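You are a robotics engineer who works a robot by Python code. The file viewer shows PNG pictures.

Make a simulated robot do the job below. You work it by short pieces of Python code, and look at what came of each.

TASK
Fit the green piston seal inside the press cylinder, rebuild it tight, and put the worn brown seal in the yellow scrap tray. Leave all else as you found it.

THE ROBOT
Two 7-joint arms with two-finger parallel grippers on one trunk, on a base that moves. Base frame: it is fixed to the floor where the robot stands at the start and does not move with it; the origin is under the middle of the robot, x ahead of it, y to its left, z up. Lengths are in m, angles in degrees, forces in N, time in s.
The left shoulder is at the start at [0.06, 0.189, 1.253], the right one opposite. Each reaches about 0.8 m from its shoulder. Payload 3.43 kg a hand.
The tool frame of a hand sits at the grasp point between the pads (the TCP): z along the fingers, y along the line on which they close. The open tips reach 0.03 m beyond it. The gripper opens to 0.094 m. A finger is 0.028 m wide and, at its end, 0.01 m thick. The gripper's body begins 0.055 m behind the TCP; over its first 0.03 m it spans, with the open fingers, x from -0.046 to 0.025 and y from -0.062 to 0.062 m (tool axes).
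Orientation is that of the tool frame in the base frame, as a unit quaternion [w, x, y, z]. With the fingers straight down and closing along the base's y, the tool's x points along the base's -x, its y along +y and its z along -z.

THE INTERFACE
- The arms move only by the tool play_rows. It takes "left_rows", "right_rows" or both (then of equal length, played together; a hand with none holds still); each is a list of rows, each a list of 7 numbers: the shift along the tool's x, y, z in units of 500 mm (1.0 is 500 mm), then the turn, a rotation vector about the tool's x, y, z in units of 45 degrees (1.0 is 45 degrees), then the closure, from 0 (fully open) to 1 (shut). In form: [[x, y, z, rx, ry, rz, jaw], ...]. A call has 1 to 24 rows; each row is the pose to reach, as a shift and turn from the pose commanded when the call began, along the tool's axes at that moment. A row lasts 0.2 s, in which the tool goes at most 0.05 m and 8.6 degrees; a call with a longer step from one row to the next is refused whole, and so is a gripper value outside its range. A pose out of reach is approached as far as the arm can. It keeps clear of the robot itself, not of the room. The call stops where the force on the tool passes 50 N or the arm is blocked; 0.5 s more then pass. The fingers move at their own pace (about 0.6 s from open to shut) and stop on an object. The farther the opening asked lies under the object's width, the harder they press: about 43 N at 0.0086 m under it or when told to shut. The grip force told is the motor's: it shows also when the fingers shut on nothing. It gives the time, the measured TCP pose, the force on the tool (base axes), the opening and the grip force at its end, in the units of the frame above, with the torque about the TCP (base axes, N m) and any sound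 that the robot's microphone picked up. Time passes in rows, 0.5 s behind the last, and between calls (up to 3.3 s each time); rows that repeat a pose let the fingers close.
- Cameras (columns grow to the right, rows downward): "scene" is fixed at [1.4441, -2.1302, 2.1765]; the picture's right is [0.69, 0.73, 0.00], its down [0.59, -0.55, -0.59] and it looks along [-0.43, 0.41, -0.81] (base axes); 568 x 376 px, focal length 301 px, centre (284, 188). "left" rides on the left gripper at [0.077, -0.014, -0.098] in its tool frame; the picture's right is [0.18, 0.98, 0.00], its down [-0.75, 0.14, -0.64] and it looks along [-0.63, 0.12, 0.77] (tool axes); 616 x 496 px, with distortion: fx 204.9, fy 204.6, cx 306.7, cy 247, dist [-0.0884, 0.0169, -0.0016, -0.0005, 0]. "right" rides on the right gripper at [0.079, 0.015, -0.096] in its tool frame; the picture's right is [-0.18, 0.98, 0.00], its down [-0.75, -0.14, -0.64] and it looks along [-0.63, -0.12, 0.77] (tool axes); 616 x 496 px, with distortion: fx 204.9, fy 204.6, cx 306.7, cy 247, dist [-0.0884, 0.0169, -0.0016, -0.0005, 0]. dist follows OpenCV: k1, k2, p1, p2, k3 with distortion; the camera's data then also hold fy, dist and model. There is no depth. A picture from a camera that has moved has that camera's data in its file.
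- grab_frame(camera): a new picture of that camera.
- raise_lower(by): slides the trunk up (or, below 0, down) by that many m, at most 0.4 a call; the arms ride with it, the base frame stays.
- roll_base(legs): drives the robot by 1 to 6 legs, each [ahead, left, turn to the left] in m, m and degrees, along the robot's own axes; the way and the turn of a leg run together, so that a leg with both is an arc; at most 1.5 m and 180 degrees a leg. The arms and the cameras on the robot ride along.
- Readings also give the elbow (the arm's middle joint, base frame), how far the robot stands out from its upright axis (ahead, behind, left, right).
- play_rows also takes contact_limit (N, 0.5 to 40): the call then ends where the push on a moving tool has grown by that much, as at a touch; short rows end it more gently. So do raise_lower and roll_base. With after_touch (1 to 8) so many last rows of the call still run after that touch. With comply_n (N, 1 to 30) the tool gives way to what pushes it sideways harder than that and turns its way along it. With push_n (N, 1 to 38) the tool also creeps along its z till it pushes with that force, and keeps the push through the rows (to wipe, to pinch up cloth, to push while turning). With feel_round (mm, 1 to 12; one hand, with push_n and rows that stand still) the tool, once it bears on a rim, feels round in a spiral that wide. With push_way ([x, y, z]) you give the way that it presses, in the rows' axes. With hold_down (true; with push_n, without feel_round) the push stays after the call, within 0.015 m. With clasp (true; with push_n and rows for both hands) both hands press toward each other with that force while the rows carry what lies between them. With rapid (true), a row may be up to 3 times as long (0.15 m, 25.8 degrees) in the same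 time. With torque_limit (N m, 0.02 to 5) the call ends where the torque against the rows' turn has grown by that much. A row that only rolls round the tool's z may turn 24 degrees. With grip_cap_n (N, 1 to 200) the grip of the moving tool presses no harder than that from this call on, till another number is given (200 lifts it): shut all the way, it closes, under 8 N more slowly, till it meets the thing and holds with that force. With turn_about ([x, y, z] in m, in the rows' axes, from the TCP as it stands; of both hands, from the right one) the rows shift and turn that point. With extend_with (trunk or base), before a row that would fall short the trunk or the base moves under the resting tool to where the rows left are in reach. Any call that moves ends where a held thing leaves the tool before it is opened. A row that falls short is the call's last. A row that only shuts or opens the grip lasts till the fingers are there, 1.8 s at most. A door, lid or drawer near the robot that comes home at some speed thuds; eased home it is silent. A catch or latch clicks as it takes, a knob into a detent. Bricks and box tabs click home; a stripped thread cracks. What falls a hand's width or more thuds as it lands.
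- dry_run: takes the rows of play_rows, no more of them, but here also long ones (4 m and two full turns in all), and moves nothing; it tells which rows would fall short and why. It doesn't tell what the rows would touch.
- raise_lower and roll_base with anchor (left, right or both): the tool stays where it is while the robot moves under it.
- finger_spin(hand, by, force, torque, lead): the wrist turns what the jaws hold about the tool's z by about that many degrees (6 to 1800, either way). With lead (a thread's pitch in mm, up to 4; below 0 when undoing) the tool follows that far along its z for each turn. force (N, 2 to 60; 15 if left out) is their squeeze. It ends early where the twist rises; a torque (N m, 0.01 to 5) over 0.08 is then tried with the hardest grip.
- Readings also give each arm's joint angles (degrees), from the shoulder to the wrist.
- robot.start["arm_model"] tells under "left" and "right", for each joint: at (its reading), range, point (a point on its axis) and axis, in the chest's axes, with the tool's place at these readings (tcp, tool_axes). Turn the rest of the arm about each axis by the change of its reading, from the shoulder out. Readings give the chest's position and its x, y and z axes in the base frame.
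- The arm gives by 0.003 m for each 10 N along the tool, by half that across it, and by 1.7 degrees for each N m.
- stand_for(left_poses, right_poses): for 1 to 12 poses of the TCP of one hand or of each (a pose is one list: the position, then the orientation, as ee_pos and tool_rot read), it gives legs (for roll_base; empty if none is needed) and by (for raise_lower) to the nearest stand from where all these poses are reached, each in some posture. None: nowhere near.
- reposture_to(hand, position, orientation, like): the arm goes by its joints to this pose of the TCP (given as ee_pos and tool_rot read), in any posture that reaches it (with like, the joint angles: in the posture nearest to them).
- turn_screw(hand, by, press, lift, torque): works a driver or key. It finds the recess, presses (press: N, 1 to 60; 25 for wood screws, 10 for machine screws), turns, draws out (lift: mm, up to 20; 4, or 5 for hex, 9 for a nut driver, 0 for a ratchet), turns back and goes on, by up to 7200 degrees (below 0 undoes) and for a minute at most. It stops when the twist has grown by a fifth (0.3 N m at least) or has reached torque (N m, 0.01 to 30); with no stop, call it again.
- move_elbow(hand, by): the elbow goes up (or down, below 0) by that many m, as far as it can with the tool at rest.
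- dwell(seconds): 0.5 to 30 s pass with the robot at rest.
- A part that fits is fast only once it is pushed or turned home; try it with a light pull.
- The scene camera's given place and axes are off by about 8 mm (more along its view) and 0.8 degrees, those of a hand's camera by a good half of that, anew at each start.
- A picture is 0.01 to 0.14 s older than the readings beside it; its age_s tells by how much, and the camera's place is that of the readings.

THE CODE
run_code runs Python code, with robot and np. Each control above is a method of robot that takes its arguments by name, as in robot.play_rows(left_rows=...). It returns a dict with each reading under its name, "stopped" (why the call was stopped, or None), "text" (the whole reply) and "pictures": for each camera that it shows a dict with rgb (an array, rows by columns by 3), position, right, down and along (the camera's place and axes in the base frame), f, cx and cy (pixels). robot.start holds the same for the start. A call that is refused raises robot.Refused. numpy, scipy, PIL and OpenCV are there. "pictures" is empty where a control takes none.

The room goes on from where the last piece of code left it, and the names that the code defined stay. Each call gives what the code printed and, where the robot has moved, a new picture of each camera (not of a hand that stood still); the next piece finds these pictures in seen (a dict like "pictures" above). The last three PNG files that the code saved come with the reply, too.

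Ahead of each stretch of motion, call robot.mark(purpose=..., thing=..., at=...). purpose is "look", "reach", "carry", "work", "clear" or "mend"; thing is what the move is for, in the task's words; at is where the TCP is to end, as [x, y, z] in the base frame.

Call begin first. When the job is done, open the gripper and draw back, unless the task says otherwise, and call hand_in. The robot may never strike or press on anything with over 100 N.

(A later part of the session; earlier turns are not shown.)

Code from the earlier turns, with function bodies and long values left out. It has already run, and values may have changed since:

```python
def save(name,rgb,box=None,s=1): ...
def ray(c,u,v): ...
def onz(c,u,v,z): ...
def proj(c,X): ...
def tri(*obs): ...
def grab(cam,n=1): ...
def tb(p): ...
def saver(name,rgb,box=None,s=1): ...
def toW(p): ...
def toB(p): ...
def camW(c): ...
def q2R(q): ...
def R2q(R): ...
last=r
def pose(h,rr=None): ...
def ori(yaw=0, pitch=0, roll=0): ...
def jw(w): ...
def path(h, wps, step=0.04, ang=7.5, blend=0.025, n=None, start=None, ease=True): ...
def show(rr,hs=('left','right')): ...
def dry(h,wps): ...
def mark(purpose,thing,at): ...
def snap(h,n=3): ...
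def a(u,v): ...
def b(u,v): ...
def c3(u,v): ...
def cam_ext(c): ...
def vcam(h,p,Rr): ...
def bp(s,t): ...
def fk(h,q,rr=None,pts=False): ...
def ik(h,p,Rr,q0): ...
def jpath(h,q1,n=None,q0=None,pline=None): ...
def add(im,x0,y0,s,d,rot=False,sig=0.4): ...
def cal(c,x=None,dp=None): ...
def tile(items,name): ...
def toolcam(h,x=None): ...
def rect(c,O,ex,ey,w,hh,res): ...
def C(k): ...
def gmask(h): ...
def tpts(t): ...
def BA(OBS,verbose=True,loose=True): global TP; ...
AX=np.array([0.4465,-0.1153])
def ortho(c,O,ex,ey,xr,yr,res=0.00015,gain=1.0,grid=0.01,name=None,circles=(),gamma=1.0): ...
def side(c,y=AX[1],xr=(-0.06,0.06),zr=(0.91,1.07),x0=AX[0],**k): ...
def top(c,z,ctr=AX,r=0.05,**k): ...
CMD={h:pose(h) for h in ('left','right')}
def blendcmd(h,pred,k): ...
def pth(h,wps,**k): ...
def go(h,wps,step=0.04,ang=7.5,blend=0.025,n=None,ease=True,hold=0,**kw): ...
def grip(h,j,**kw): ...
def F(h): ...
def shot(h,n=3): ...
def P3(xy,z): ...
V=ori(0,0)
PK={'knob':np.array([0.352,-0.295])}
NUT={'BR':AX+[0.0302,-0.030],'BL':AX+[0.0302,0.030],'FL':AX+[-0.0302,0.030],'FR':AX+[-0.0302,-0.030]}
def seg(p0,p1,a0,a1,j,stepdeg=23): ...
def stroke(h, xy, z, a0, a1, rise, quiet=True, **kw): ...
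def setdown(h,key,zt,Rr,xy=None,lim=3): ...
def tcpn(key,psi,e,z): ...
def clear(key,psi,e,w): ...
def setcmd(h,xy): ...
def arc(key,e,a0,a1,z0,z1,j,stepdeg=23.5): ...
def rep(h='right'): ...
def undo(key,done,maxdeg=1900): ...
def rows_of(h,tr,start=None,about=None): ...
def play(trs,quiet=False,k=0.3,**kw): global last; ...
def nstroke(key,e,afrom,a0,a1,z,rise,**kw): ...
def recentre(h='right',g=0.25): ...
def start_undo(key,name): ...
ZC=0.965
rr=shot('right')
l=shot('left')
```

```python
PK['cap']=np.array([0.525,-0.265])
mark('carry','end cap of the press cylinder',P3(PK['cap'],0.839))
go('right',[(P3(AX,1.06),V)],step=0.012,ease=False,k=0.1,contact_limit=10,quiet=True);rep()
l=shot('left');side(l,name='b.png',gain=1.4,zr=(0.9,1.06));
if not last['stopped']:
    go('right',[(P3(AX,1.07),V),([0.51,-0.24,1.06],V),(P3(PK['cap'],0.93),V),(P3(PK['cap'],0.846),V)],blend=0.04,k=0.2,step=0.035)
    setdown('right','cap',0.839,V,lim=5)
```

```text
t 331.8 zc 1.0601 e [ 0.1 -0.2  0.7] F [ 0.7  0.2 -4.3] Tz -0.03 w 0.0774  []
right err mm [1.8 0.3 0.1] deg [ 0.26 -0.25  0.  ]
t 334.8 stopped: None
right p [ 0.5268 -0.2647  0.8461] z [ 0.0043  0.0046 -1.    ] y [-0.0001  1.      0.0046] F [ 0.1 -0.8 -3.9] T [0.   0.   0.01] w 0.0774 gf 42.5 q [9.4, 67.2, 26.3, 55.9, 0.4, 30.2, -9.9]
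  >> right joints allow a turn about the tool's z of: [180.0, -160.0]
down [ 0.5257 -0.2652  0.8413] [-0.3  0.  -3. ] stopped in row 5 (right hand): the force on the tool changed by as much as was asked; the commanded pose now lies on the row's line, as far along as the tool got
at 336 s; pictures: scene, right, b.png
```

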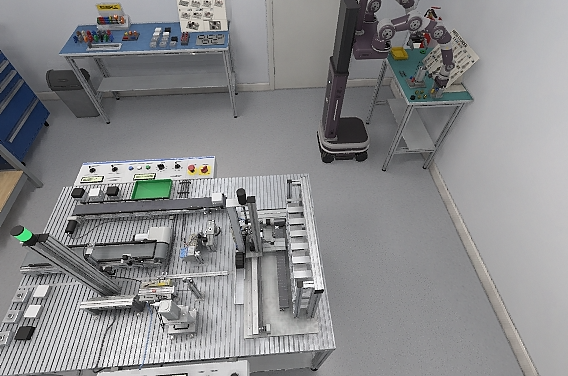

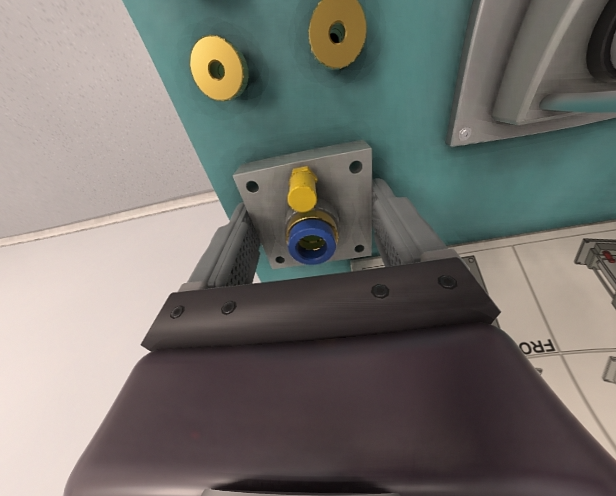

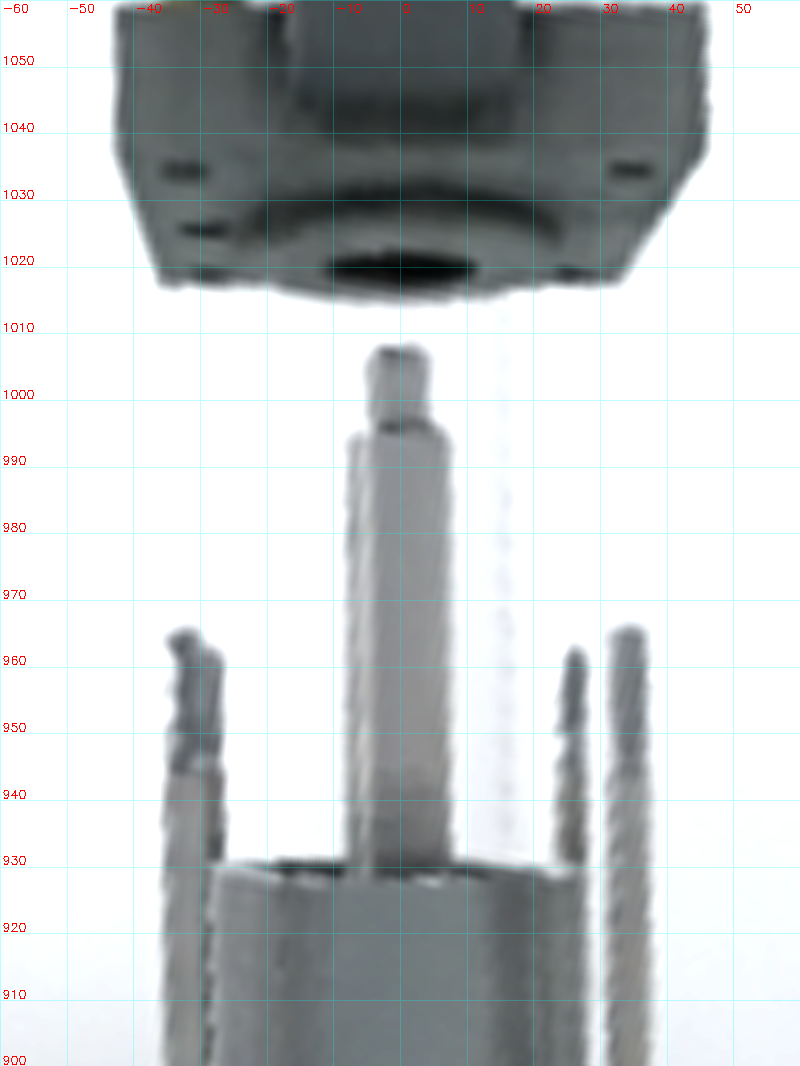

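```python
mark('clear','end cap of the press cylinder',P3(PK['cap'],0.90))
grip('right',0.0,quiet=True,k=0.1)
rr=shot('right');CAP1=rr
mark('reach','piston rod',P3(AX,1.025))
go('right',[(P3(PK['cap'],0.92),V),([0.515,-0.22,1.04],V,jw(0.06)),([0.497,-0.135,1.05],V,jw(0.035))],blend=0.04,k=0.2)
rr=shot('right',5);save('a.png',rr['rgb'],(260,60,400,200),7)
top(rr,0.93,name='b.png',res=0.0001,r=0.045,gain=1.5,gamma=0.8);
```

```text
right err mm [-0.6 -1.5 -0.5] deg [-0.26 -0.01 -0.21]
t 339.1 stopped: None
right p [ 0.4964 -0.1365  1.0495] z [ 0.0001 -0.0045 -1.    ] y [ 0.0036  1.     -0.0045] F [-0.6 -0.4  0.1] T [0.02 0.03 0.03] w 0.0355 gf 0.2 q [-7.0, 30.9, 28.1, 80.7, -0.3, 40.2, 7.4]
  >> right joints allow a turn about the tool's z of: [160.0, -180.0]
at 339 s; pictures: scene, right, a.png, b.png
```

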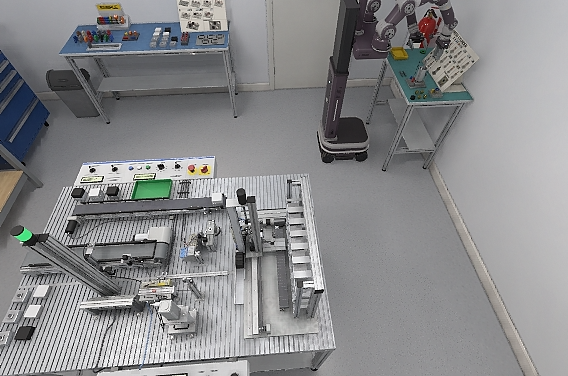

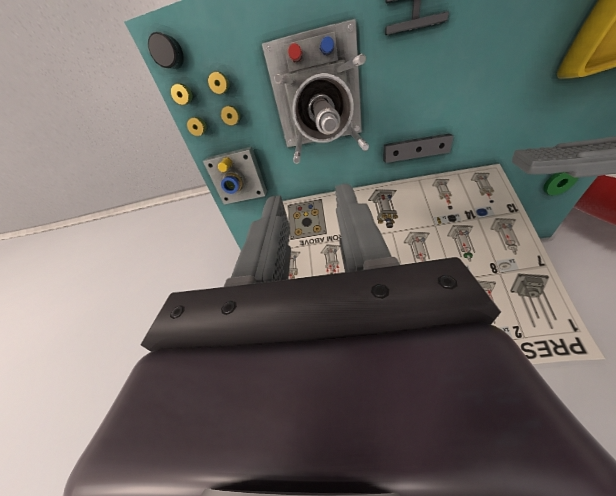

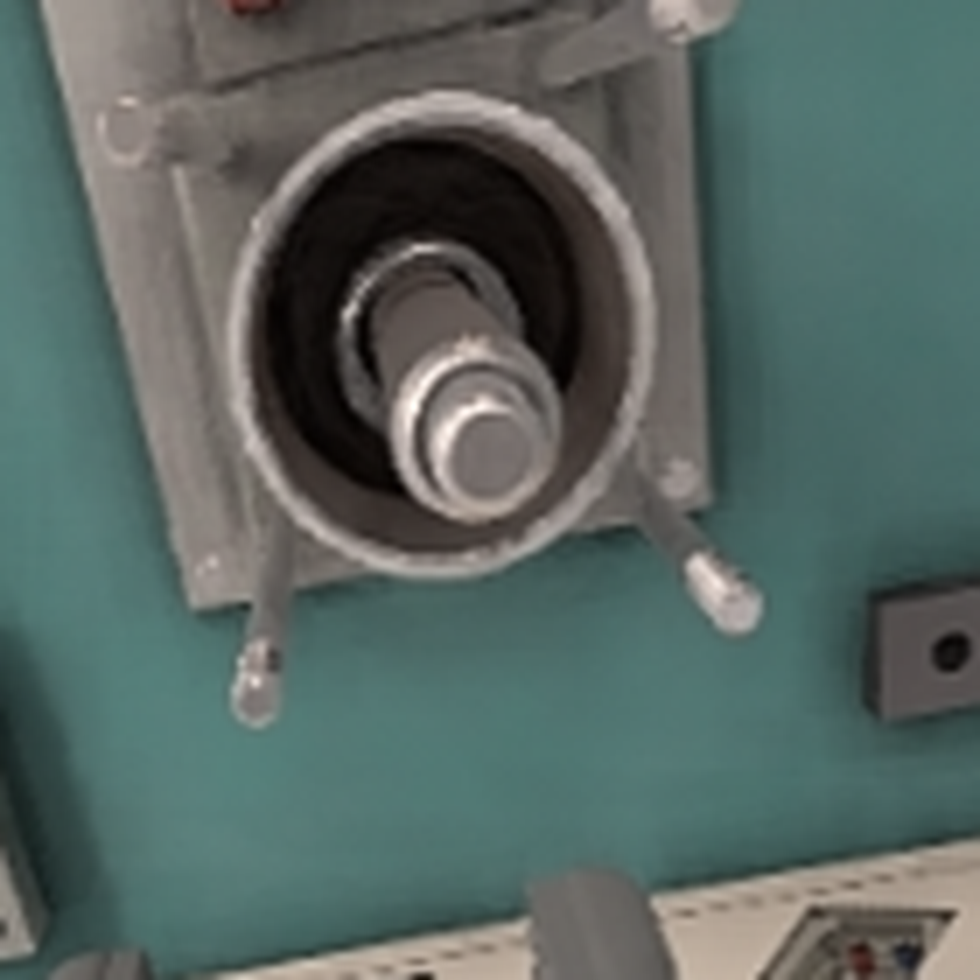

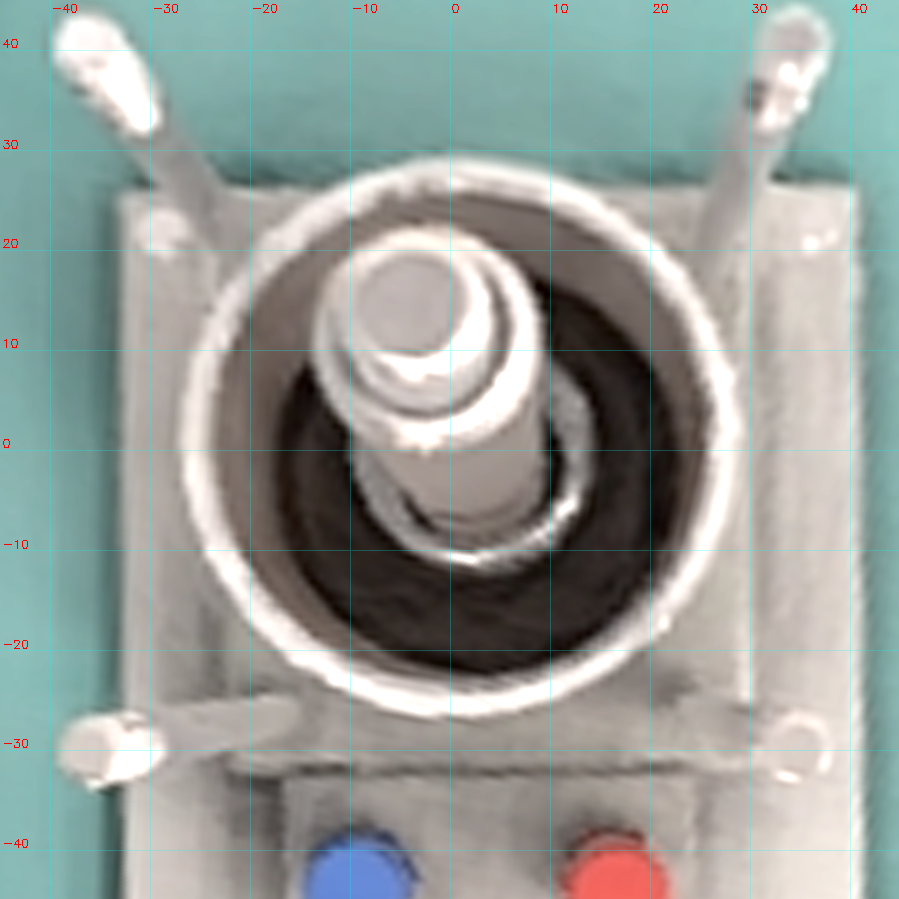

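```python
RS=ori(-45,80);GP=np.array([0.0105,0,0.022])
pS=P3(AX,0.938)-RS.apply(GP);dS=np.array([1,-1,0])/np.sqrt(2)
print(pS)
trL=pth('left',[(pS-0.09*dS+[0,0,0.01],RS),(pS,RS)])
print(robot.dry_run(left_rows=rows_of('left',trL,CMD['left']))['text'])
print(ik('left',pS,RS,np.array(last['left_joint angles'])),ik('left',pS-0.09*dS,RS,np.array(last['left_joint angles'])))
V45=ori(45)
go('right',[(P3(AX,1.05),ori(38),jw(0.03)),(P3(AX,1.014),V45,jw(0.028))],blend=0.02,step=0.025,k=0.2)
rr=shot('right');top(rr,1.007,name='a.png',res=0.0001,r=0.035,circles=[(0,0,0.0045)]);
```

```text
[ 0.4325 -0.1013  0.9522]
every row is in reach
(array([-32.7,  38.6,  89.3,  44.2, -12.7, -72.3,   1.7]), 0.0) (array([-26.9,  32.8,  95. ,  60.1, -17.8, -87.5,  -2.5]), 0.0)
right err mm [ 0.2 -0.2  0.1] deg [-0.33  0.24 -0.12]
t 341.1 stopped: None
right p [ 0.4467 -0.1155  1.0141] z [-0.0043 -0.0058 -1.    ] y [-0.7057  0.7086 -0.0011] F [-0.1  0.6  0.4] T [-0.01  0.03 -0.02] w 0.0284 gf 0.1 q [-11.0, 27.1, 34.3, 88.8, -0.5, 29.9, -33.6]
  >> right joints allow a turn about the tool's z of: [200.0, -130.0]
at 341 s; pictures: scene, right, a.png
```

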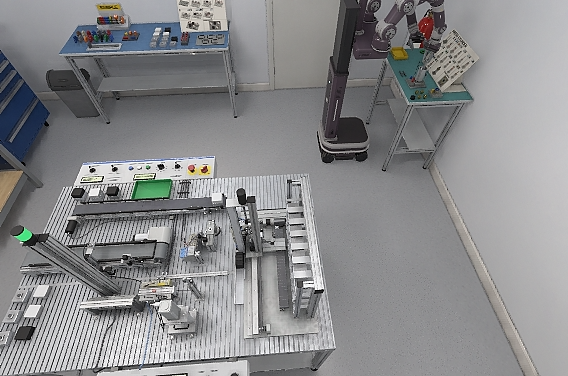

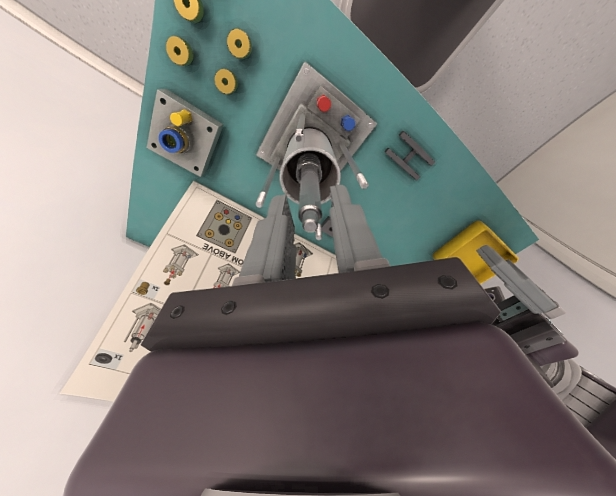

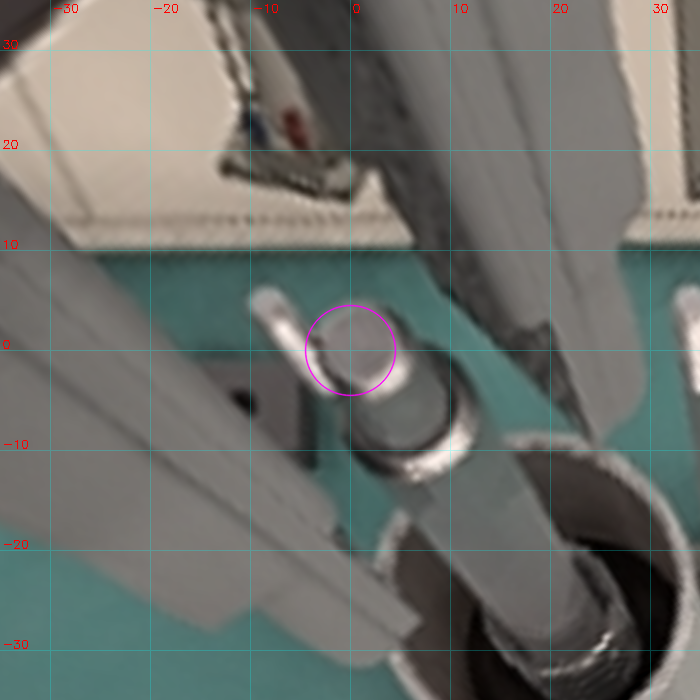

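```python
mark('work','piston rod',P3(AX,1.075))
grip('right',jw(0.004),k=0.0)
go('right',[(P3(AX,1.014+0.06),V45)],step=0.005,ease=False,k=0.1,contact_limit=15)
l=shot('left',5);side(l,name='b.png',gain=1.5,zr=(0.9,1.06));
rr=shot('right');save('a.png',rr['rgb'],(240,110,390,260),6)
```

```text
right err mm [ 0.3 -0.7 -0.4] deg [-0.15  0.19 -0.09]
t 341.6 stopped: None
right p [ 0.4468 -0.1161  1.0136] z [-0.0042 -0.0038 -1.    ] y [-0.7056  0.7086  0.0002] F [ 0.3 -0.   0.3] T [ 0.06  0.   -0.01] w 0.0152 gf 42.5 q [-10.8, 27.2, 34.3, 88.8, -0.3, 29.9, -33.9]
  >> right joints allow a turn about the tool's z of: [200.0, -130.0]
right err mm [-0.3  1.6  1.6] deg [-0.   -0.11  0.04]
t 344.4 stopped: None
right p [ 0.4462 -0.1137  1.0756] z [ 0.002  -0.0001 -1.    ] y [-0.7076  0.7066 -0.0015] F [-0.6 -0.9 -3.1] T [-0.04  0.07  0.02] w 0.0152 gf 42.9 q [-10.9, 19.8, 30.8, 91.7, 0.0, 37.4, -34.1]
  >> right joints allow a turn about the tool's z of: [200.0, -130.0]
at 344 s; pictures: scene, right, b.png, a.png
```

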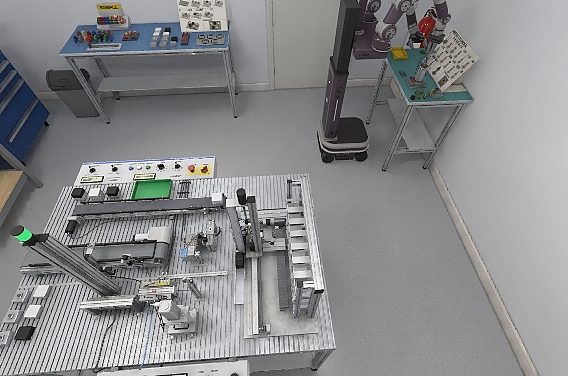

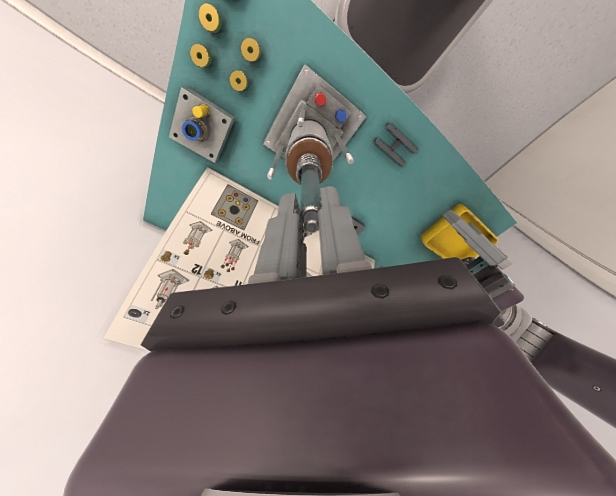

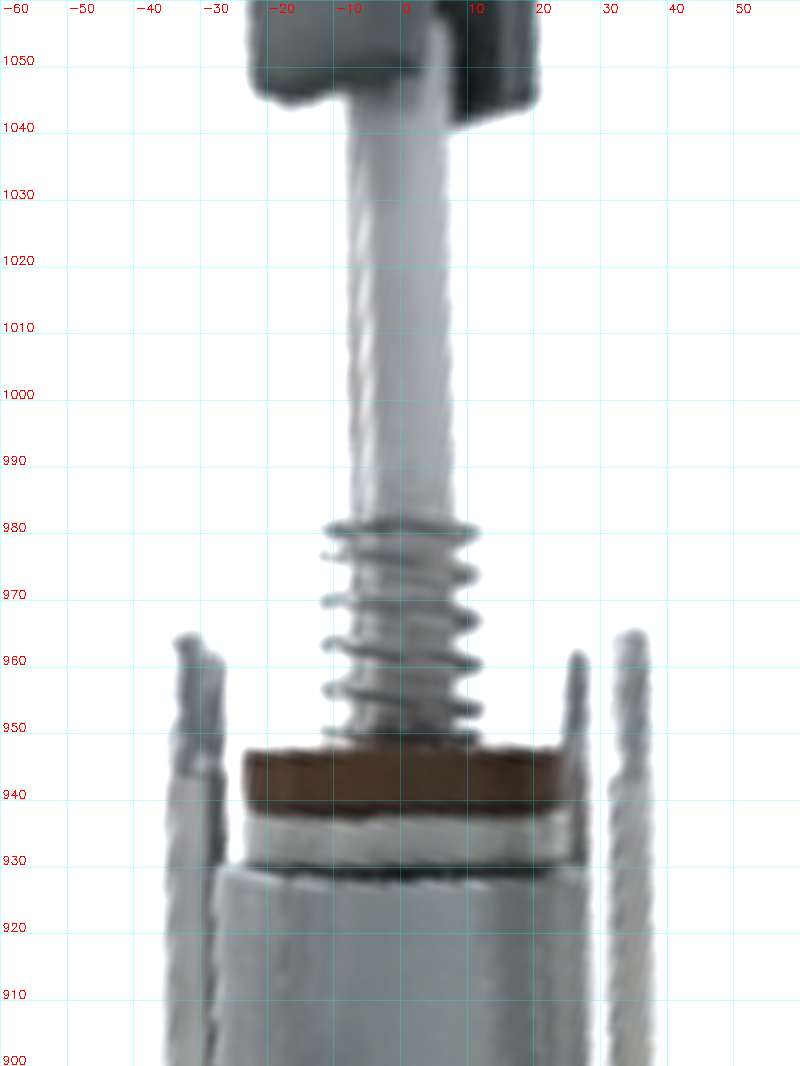

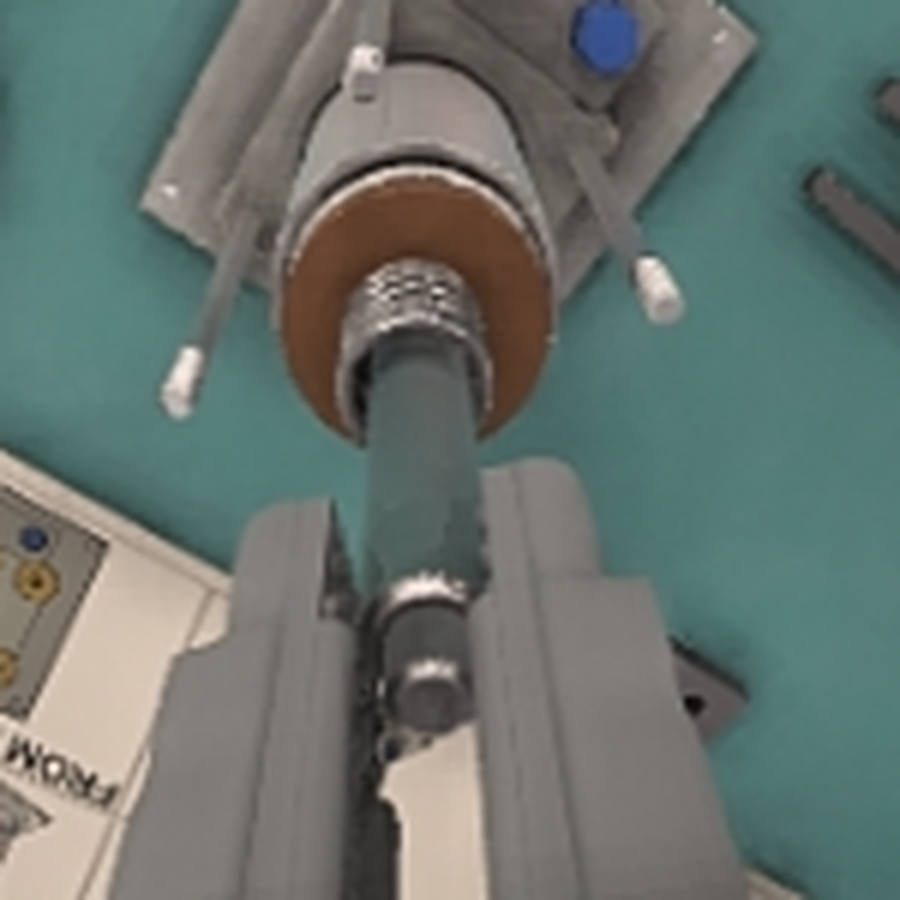

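```python
pS=P3(AX,0.9435)-RS.apply(GP)
mark('reach','worn brown seal',pS)
go('left',[(pS-0.10*dS+[0,0,0.003],RS,jw(0.06)),(pS-0.035*dS,RS,jw(0.0525))],k=0.3,blend=0.04)
l=shot('left',4);rr=shot('right',4)
nS=np.array([1,1,0])/np.sqrt(2)
ortho(l,P3(AX,0),nS,[0,0,1],(-0.06,0.06),(0.91,1.02),res=0.00012,gain=1.5,name='a.png')
top(rr,0.9475,name='b.png',res=0.00015,r=0.07,circles=[(0,0,0.024)]);
```

```text
left err mm [-2.5 -0.1  0.5] deg [0.07 0.02 0.06]
t 347.1 stopped: None
left p [ 0.4052 -0.0766  0.9582] z [ 0.697  -0.6954 -0.1748] y [0.7064 0.7078 0.0005] F [-0.   0.5  0.9] T [-0.03  0.01 -0.01] w 0.0521 gf 0.0 q [-31.3, 38.9, 80.0, 65.2, -13.4, -84.0, -1.0]
  >> left joints allow a turn about the tool's z of: [170.0, -170.0]
at 347 s; pictures: scene, left, a.png, b.png
```

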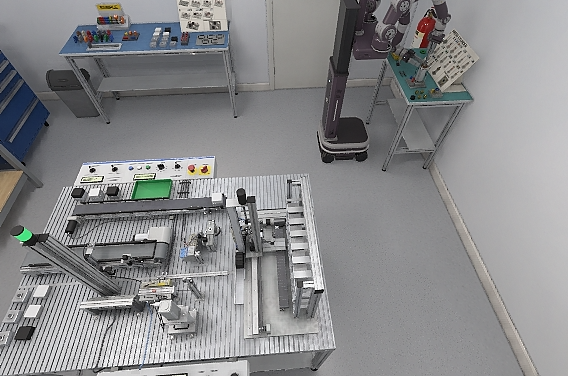

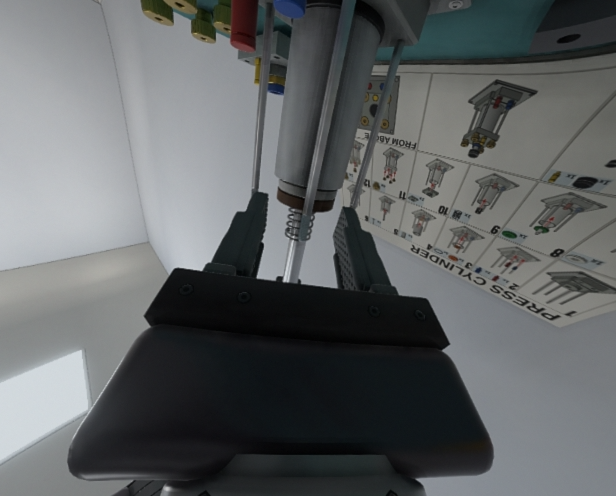

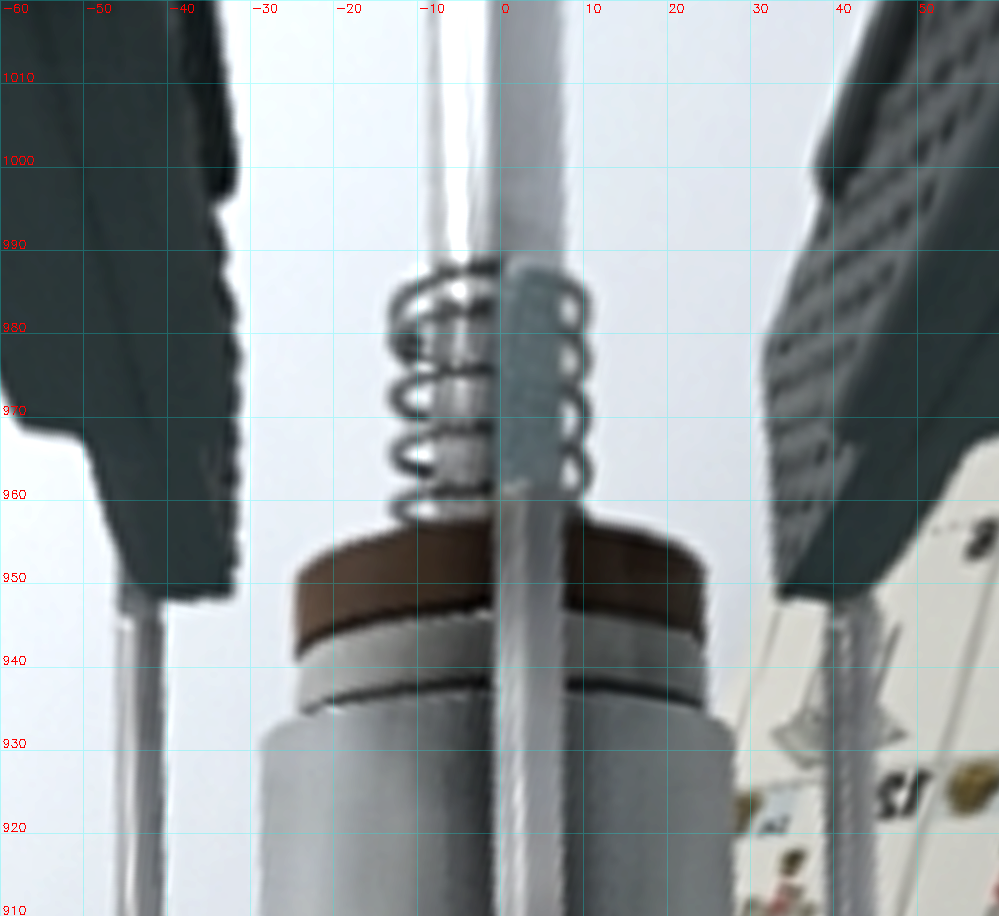

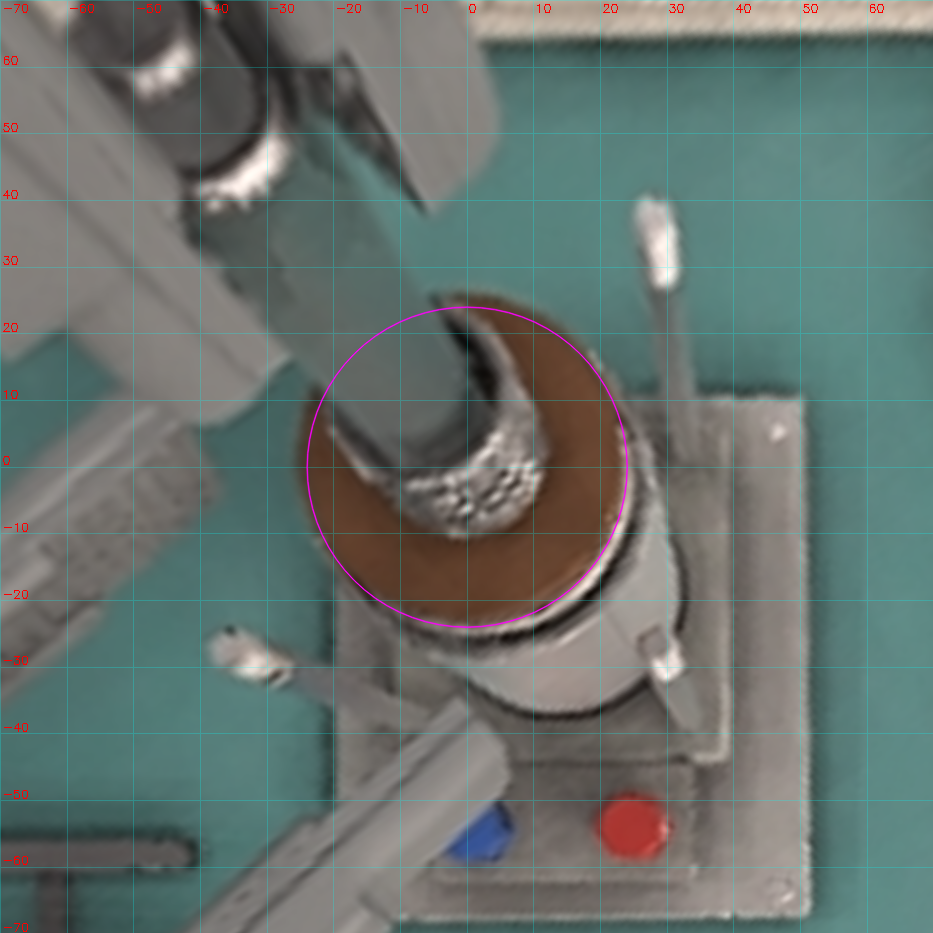

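```python
setcmd('left',pose('left')[0][:2]+0.0002)
pS=P3(AX,0.944)-RS.apply(GP)
go('left',[(pS-0.024*dS,RS),(pS,RS)],step=0.007,k=0.1,contact_limit=5,blend=0,ease=False)
l=shot('left',4);rr=shot('right',4)
ortho(l,P3(AX,0),nS,[0,0,1],(-0.06,0.06),(0.91,1.02),res=0.00012,gain=1.8,name='a.png')
top(rr,0.9475,name='b.png',res=0.00015,r=0.06,circles=[(0,0,0.024)]);
```

```text
left err mm [ 2.3 -0.9  0. ] deg [0.07 0.02 0.06]
t 349.0 stopped: None
left p [ 0.4348 -0.1021  0.9582] z [ 0.697  -0.6954 -0.1748] y [0.7064 0.7078 0.0005] F [-0.4 -0.   0.3] T [-0.02 -0.04  0.02] w 0.0521 gf 0.0 q [-32.8, 42.1, 75.2, 61.1, -12.2, -78.5, 0.3]
  >> left joints allow a turn about the tool's z of: [170.0, -170.0]
at 349 s; pictures: scene, left, a.png, b.png
```

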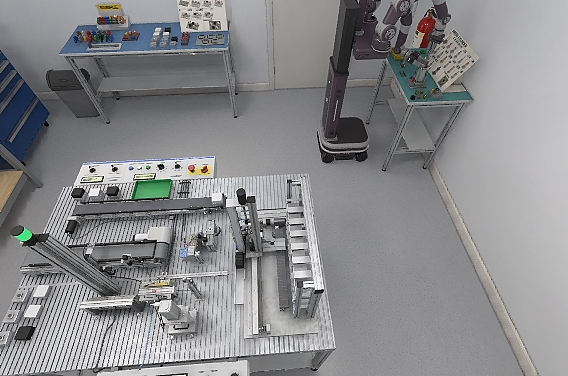

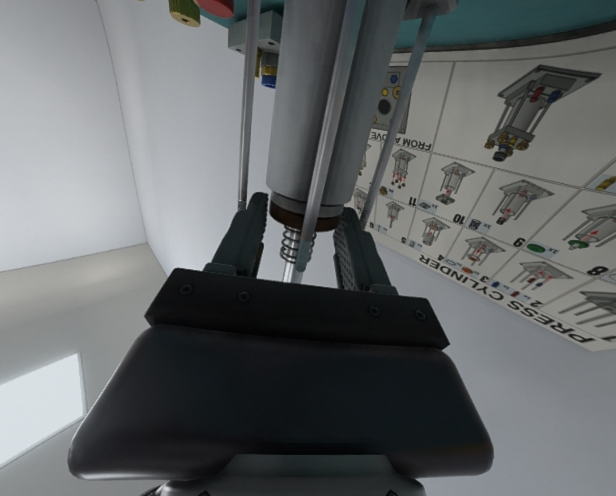

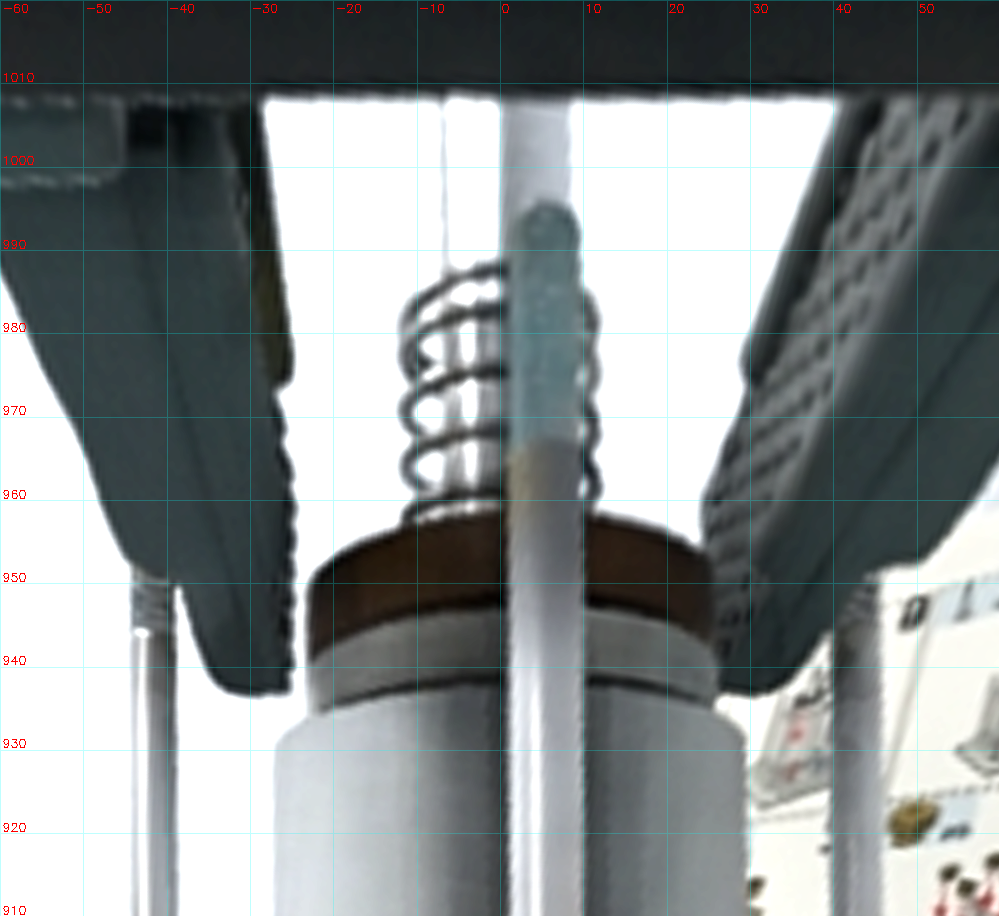

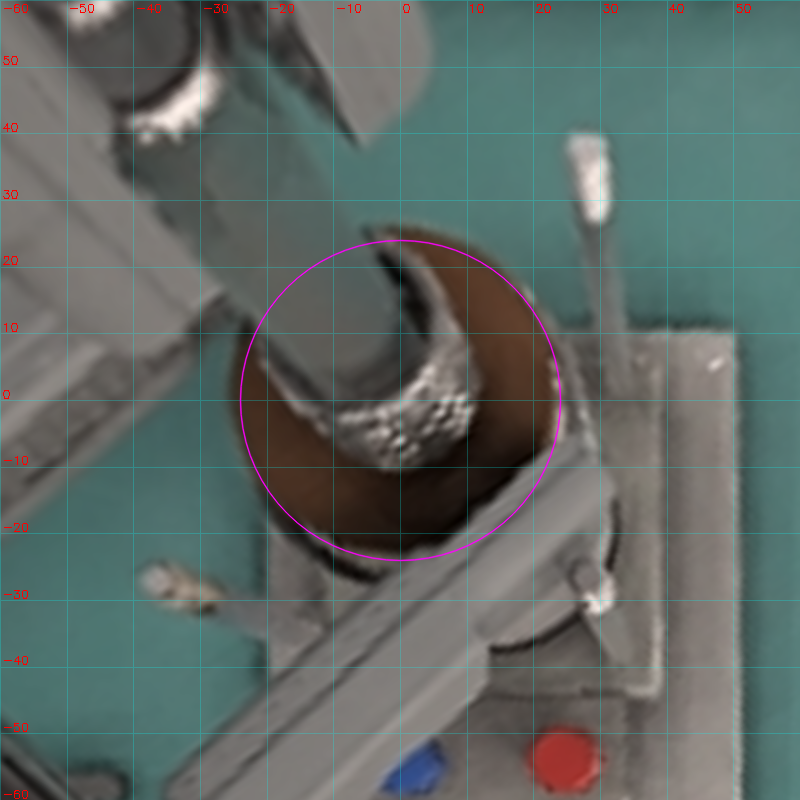

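```python
grip('left',jw(0.042),k=0.0)
mark('work','piston rod',P3(AX,1.014))
go('right',[(P3(AX,1.058),V45)],step=0.004,ease=False,k=0.1,contact_limit=6)
l=shot('left',4);rr=shot('right',4)
ortho(l,P3(AX,0),nS,[0,0,1],(-0.06,0.06),(0.91,1.02),res=0.00012,gain=1.8,name='a.png');
```

```text
left err mm [ 2.3 -0.6  0. ] deg [0.08 0.14 0.14]
t 349.8 stopped: None
left p [ 0.435  -0.1019  0.9582] z [ 0.6978 -0.6943 -0.1763] y [ 0.7053  0.709  -0.0007] F [0.6 0.5 0. ] T [-0.01 -0.01  0.02] w 0.0462 gf 21.7 q [-32.7, 42.0, 75.2, 61.2, -12.2, -78.3, 0.4]
  >> left joints allow a turn about the tool's z of: [170.0, -170.0]
right err mm [0.5 0.1 1.6] deg [-0.   -0.11  0.04]
t 351.2 stopped: None
right p [ 0.447  -0.1152  1.0596] z [ 0.002  -0.0001 -1.    ] y [-0.7076  0.7066 -0.0015] F [ 0.4 -0.7 -2.9] T [-0.06  0.07  0.03] w 0.0152 gf 43.1 q [-10.9, 20.4, 33.9, 89.5, -0.1, 36.0, -34.0]
  >> right joints allow a turn about the tool's z of: [200.0, -130.0]
at 351 s; pictures: scene, right, left, a.png
```

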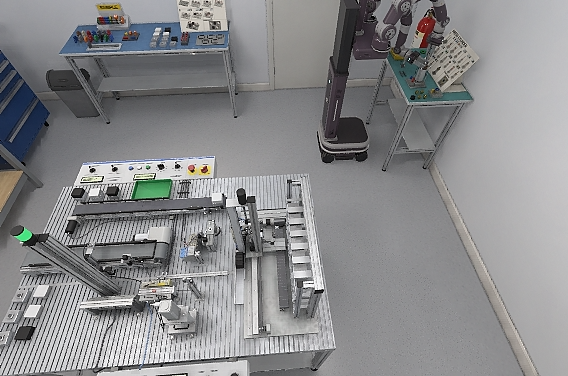

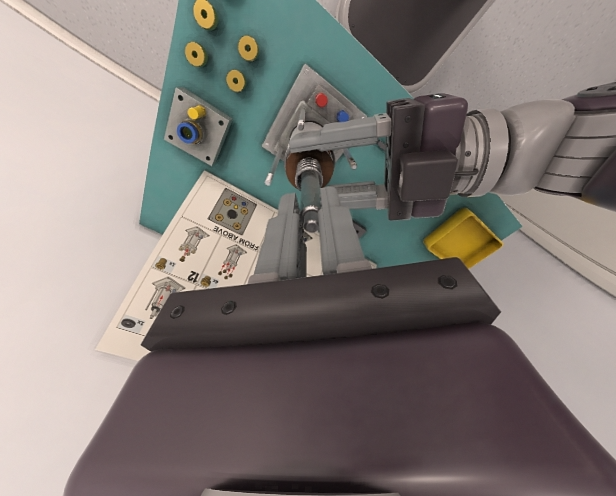

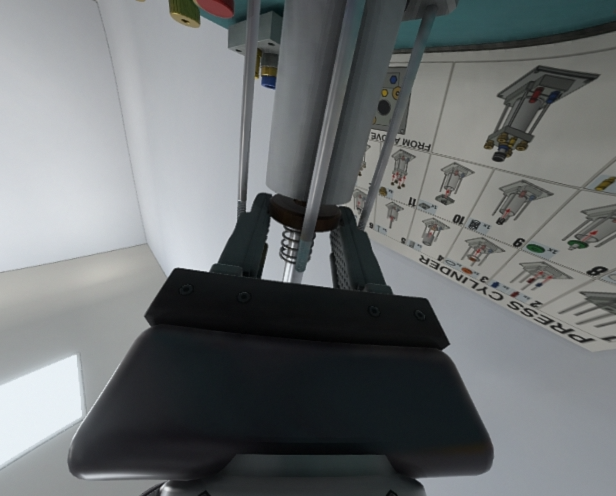

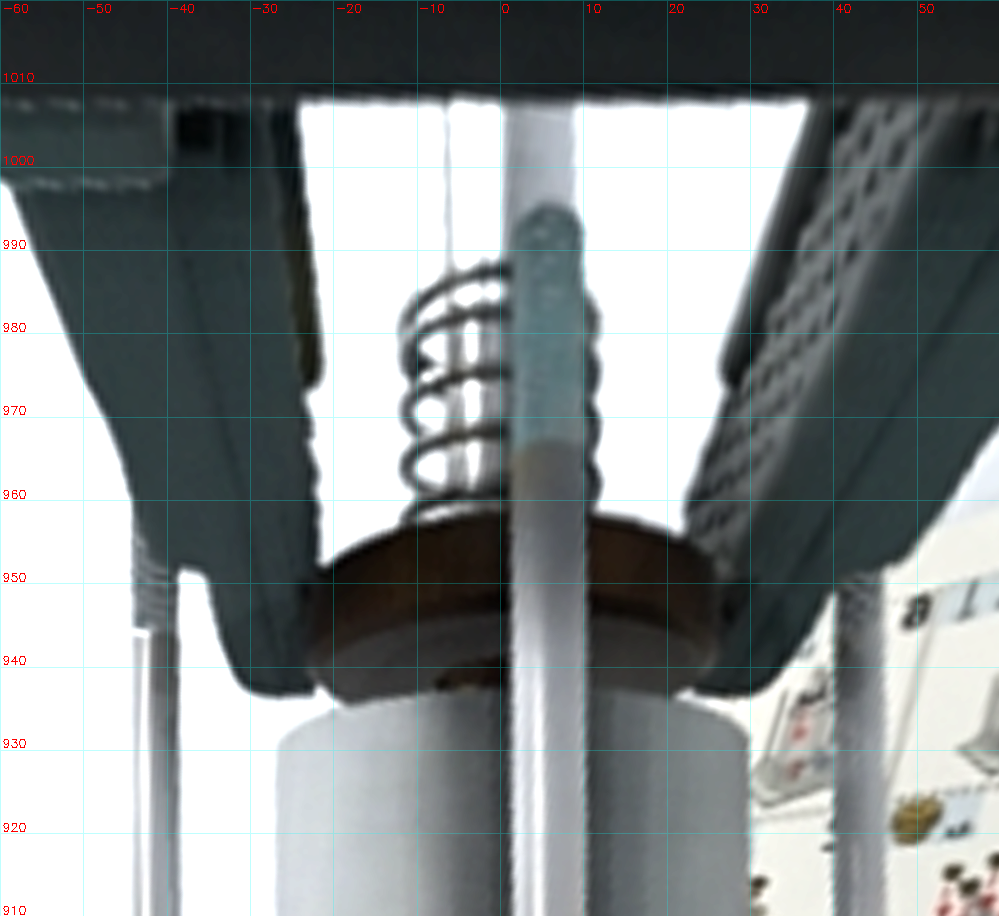

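```python
go('right',[(P3(AX,1.0125),V45)],step=0.005,ease=False,k=0.1,contact_limit=5)
print(F('left'))
if pose('right')[0][2]<1.0165:
    setcmd('right',AX+(pose('right')[0][:2]-AX)*0.3);CMD['right']=(CMD['right'][0],V45)
    mark('reach','spring',P3(AX,1.002))
    grip('right',jw(0.032),k=0.1,quiet=True)
    go('right',[(P3(AX,1.002),V45)],step=0.005,ease=False,k=0.1,contact_limit=4)
l=shot('left',4);rr=shot('right',4)
ortho(l,P3(AX,0),nS,[0,0,1],(-0.06,0.06),(0.91,1.02),res=0.00012,gain=1.8,name='a.png');
save('b.png',rr['rgb'],(240,130,390,280),6)
```

```text
right err mm [ 1.6 -1.2  1. ] deg [ 0.11 -0.12  0.04]
t 354.1 stopped: stopped in row 10 (right hand): the force on the tool changed by as much as was asked; the commanded pose now lies on the row's line, as far along as the tool got
right p [ 0.4481 -0.1165  1.0135] z [ 0.0021  0.0019 -1.    ] y [-0.7076  0.7066 -0.0001] F [-0.6 -0.8 -3. ] T [0.02 0.03 0.02] w 0.0152 gf 43.2 q [-10.7, 25.6, 36.6, 87.5, 0.2, 30.0, -34.5]
  >> right joints allow a turn about the tool's z of: [200.0, -130.0]
  >> stopped in row 10 (right hand): the force on the tool changed by as much as was asked; the commanded pose now lies on the row's line, as far along as the tool got
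[ 0.2375  1.1152 -1.1   ]
right err mm [-0.1  0.  -1.2] deg [ 0.11 -0.12  0.04]
t 355.7 stopped: None
right p [ 0.4464 -0.1153  1.0008] z [ 0.0021  0.0019 -1.    ] y [-0.7076  0.7066 -0.0001] F [ 0.2 -0.7 -0.1] T [0.01 0.05 0.  ] w 0.032 gf 0.0 q [-10.7, 27.2, 37.1, 86.7, 0.3, 28.8, -34.5]
  >> right joints allow a turn about the tool's z of: [200.0, -130.0]
at 356 s; pictures: scene, right, a.png, b.png
```

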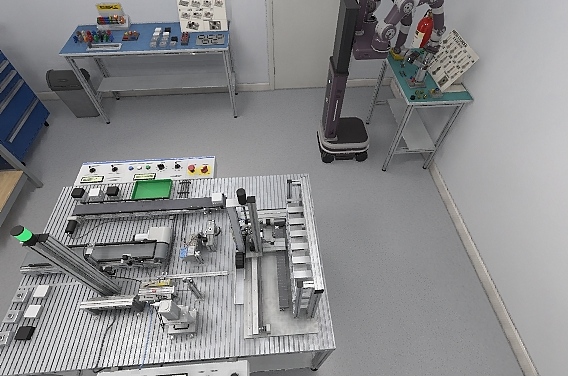

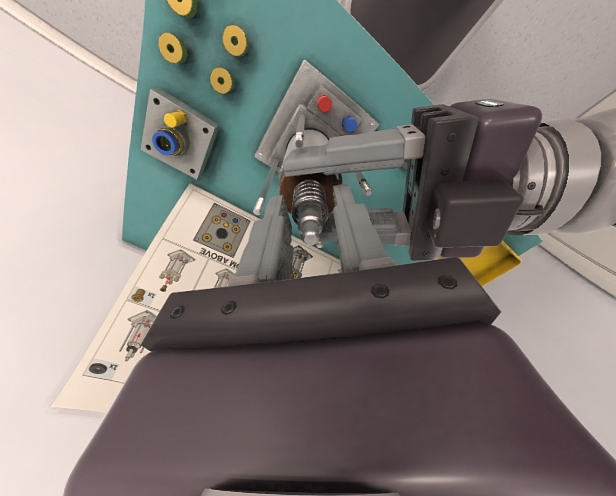

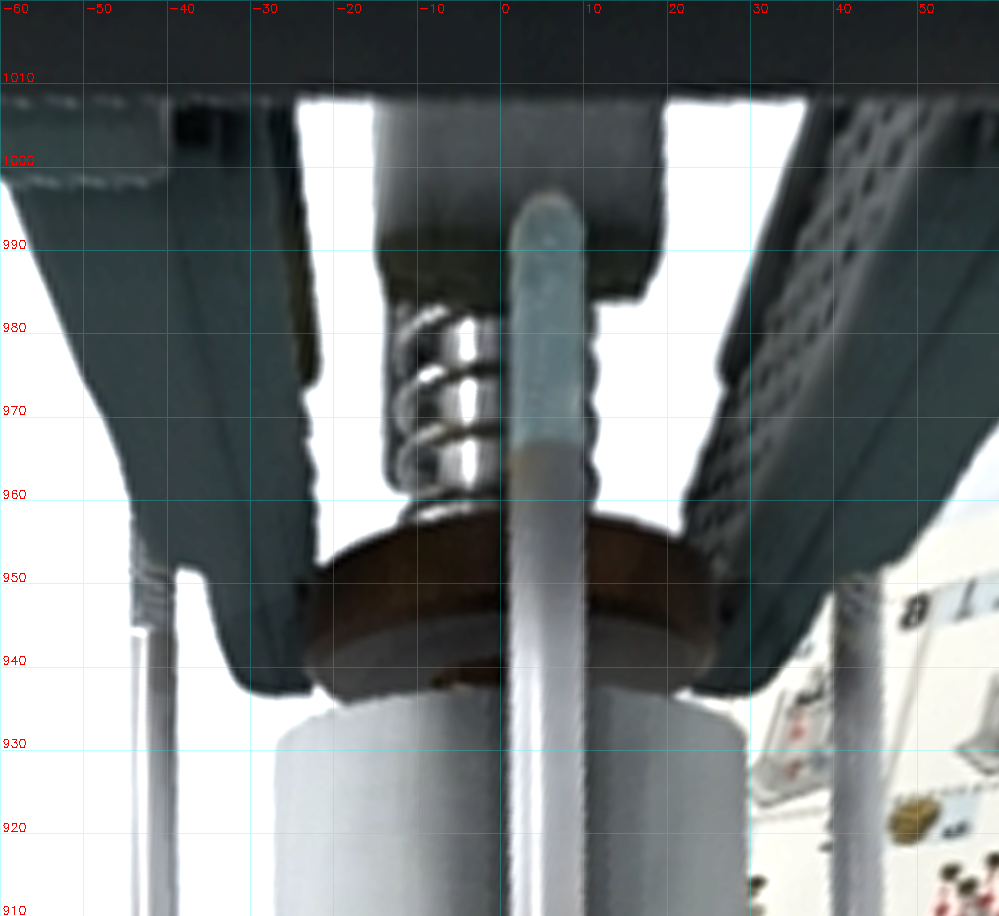

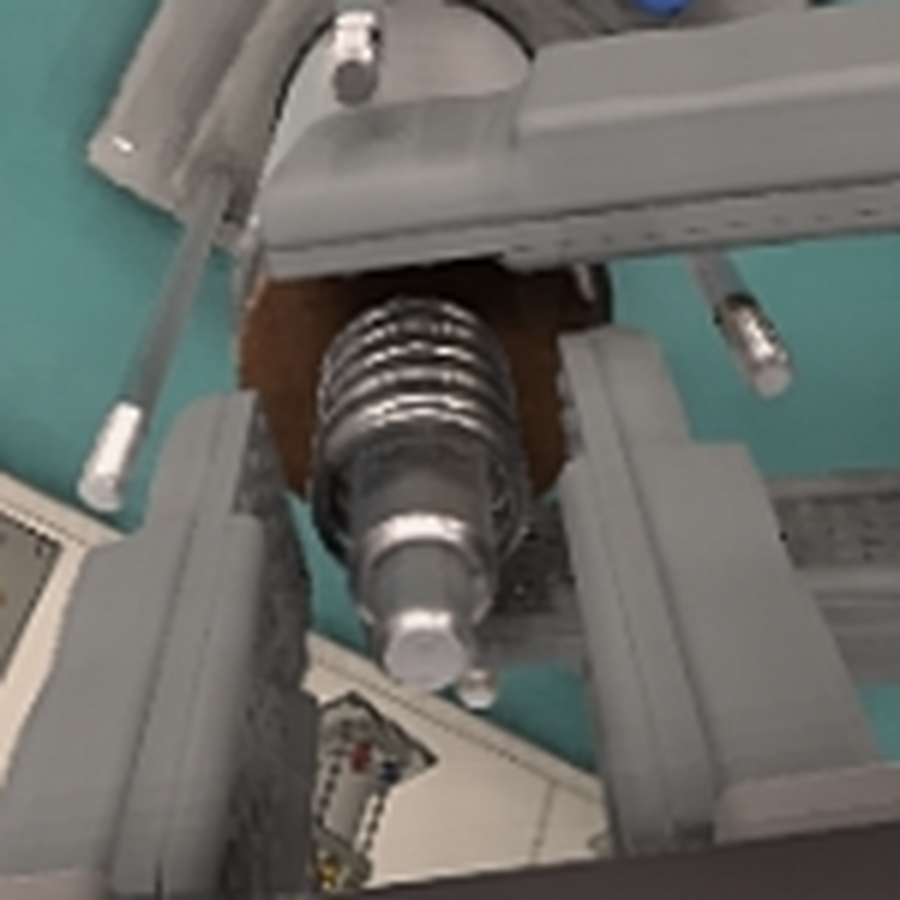

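```python
grip('right',jw(0.019),k=0.0)
mark('carry','spring',[0.47,-0.225,1.07])
go('right',[(P3(AX,1.072),V45)],step=0.012,ease=False,k=0.1,contact_limit=5,quiet=True);rep()
rr=shot('right');save('b.png',rr['rgb'],(240,130,390,280),5);SPR0=rr
if not last['stopped']:
    go('right',[(P3(AX,1.08),V45),([0.47,-0.225,1.07],V)],k=0.2,blend=0.01,quiet=True);rep()
    mark('carry','worn brown seal',pS+[0,0,0.085])
    go('left',[(CMD['left'][0]+[0,0,0.082],RS)],step=0.006,ease=False,k=0.1,contact_limit=6)
    rr=shot('right');save('a.png',rr['rgb'],(330,40,616,300),4)
```

```text
right err mm [ 0.   0.7 -1. ] deg [ 0.22  0.12 -0.12]
t 356.1 stopped: None
right p [ 0.4465 -0.1146  1.0009] z [-0.0018  0.0041 -1.    ] y [-0.7056  0.7086  0.0042] F [-0.1  0.6 -0.5] T [0.   0.   0.01] w 0.024 gf 20.8 q [-10.8, 27.3, 37.1, 86.6, 0.4, 28.9, -34.5]
  >> right joints allow a turn about the tool's z of: [200.0, -130.0]
t 359.3 zc 1.0721 e [0.6 0.3 1.2] F [0.4 0.6 0. ] Tz -0.01 w 0.0238  []
t 361.5 zc 1.0702 e [ 0.4 -1.   0.6] F [0.4 0.3 0. ] Tz 0.0 w 0.0238  []
left err mm [ 1.3  0.3 -0.3] deg [ 0.19  0.26 -0.01]
t 365.2 stopped: None
left p [ 0.434  -0.101   1.0399] z [ 0.6954 -0.6959 -0.1791] y [ 0.7073  0.707  -0.0008] F [-0.2 -0.4 -1.1] T [-0.01  0.    0.  ] w 0.0462 gf 21.7 q [-32.6, 21.9, 75.8, 76.5, -12.6, -74.1, 1.3]
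  >> left joints allow a turn about the tool's z of: [170.0, -170.0]
at 365 s; pictures: scene, right, left, b.png, a.png
```

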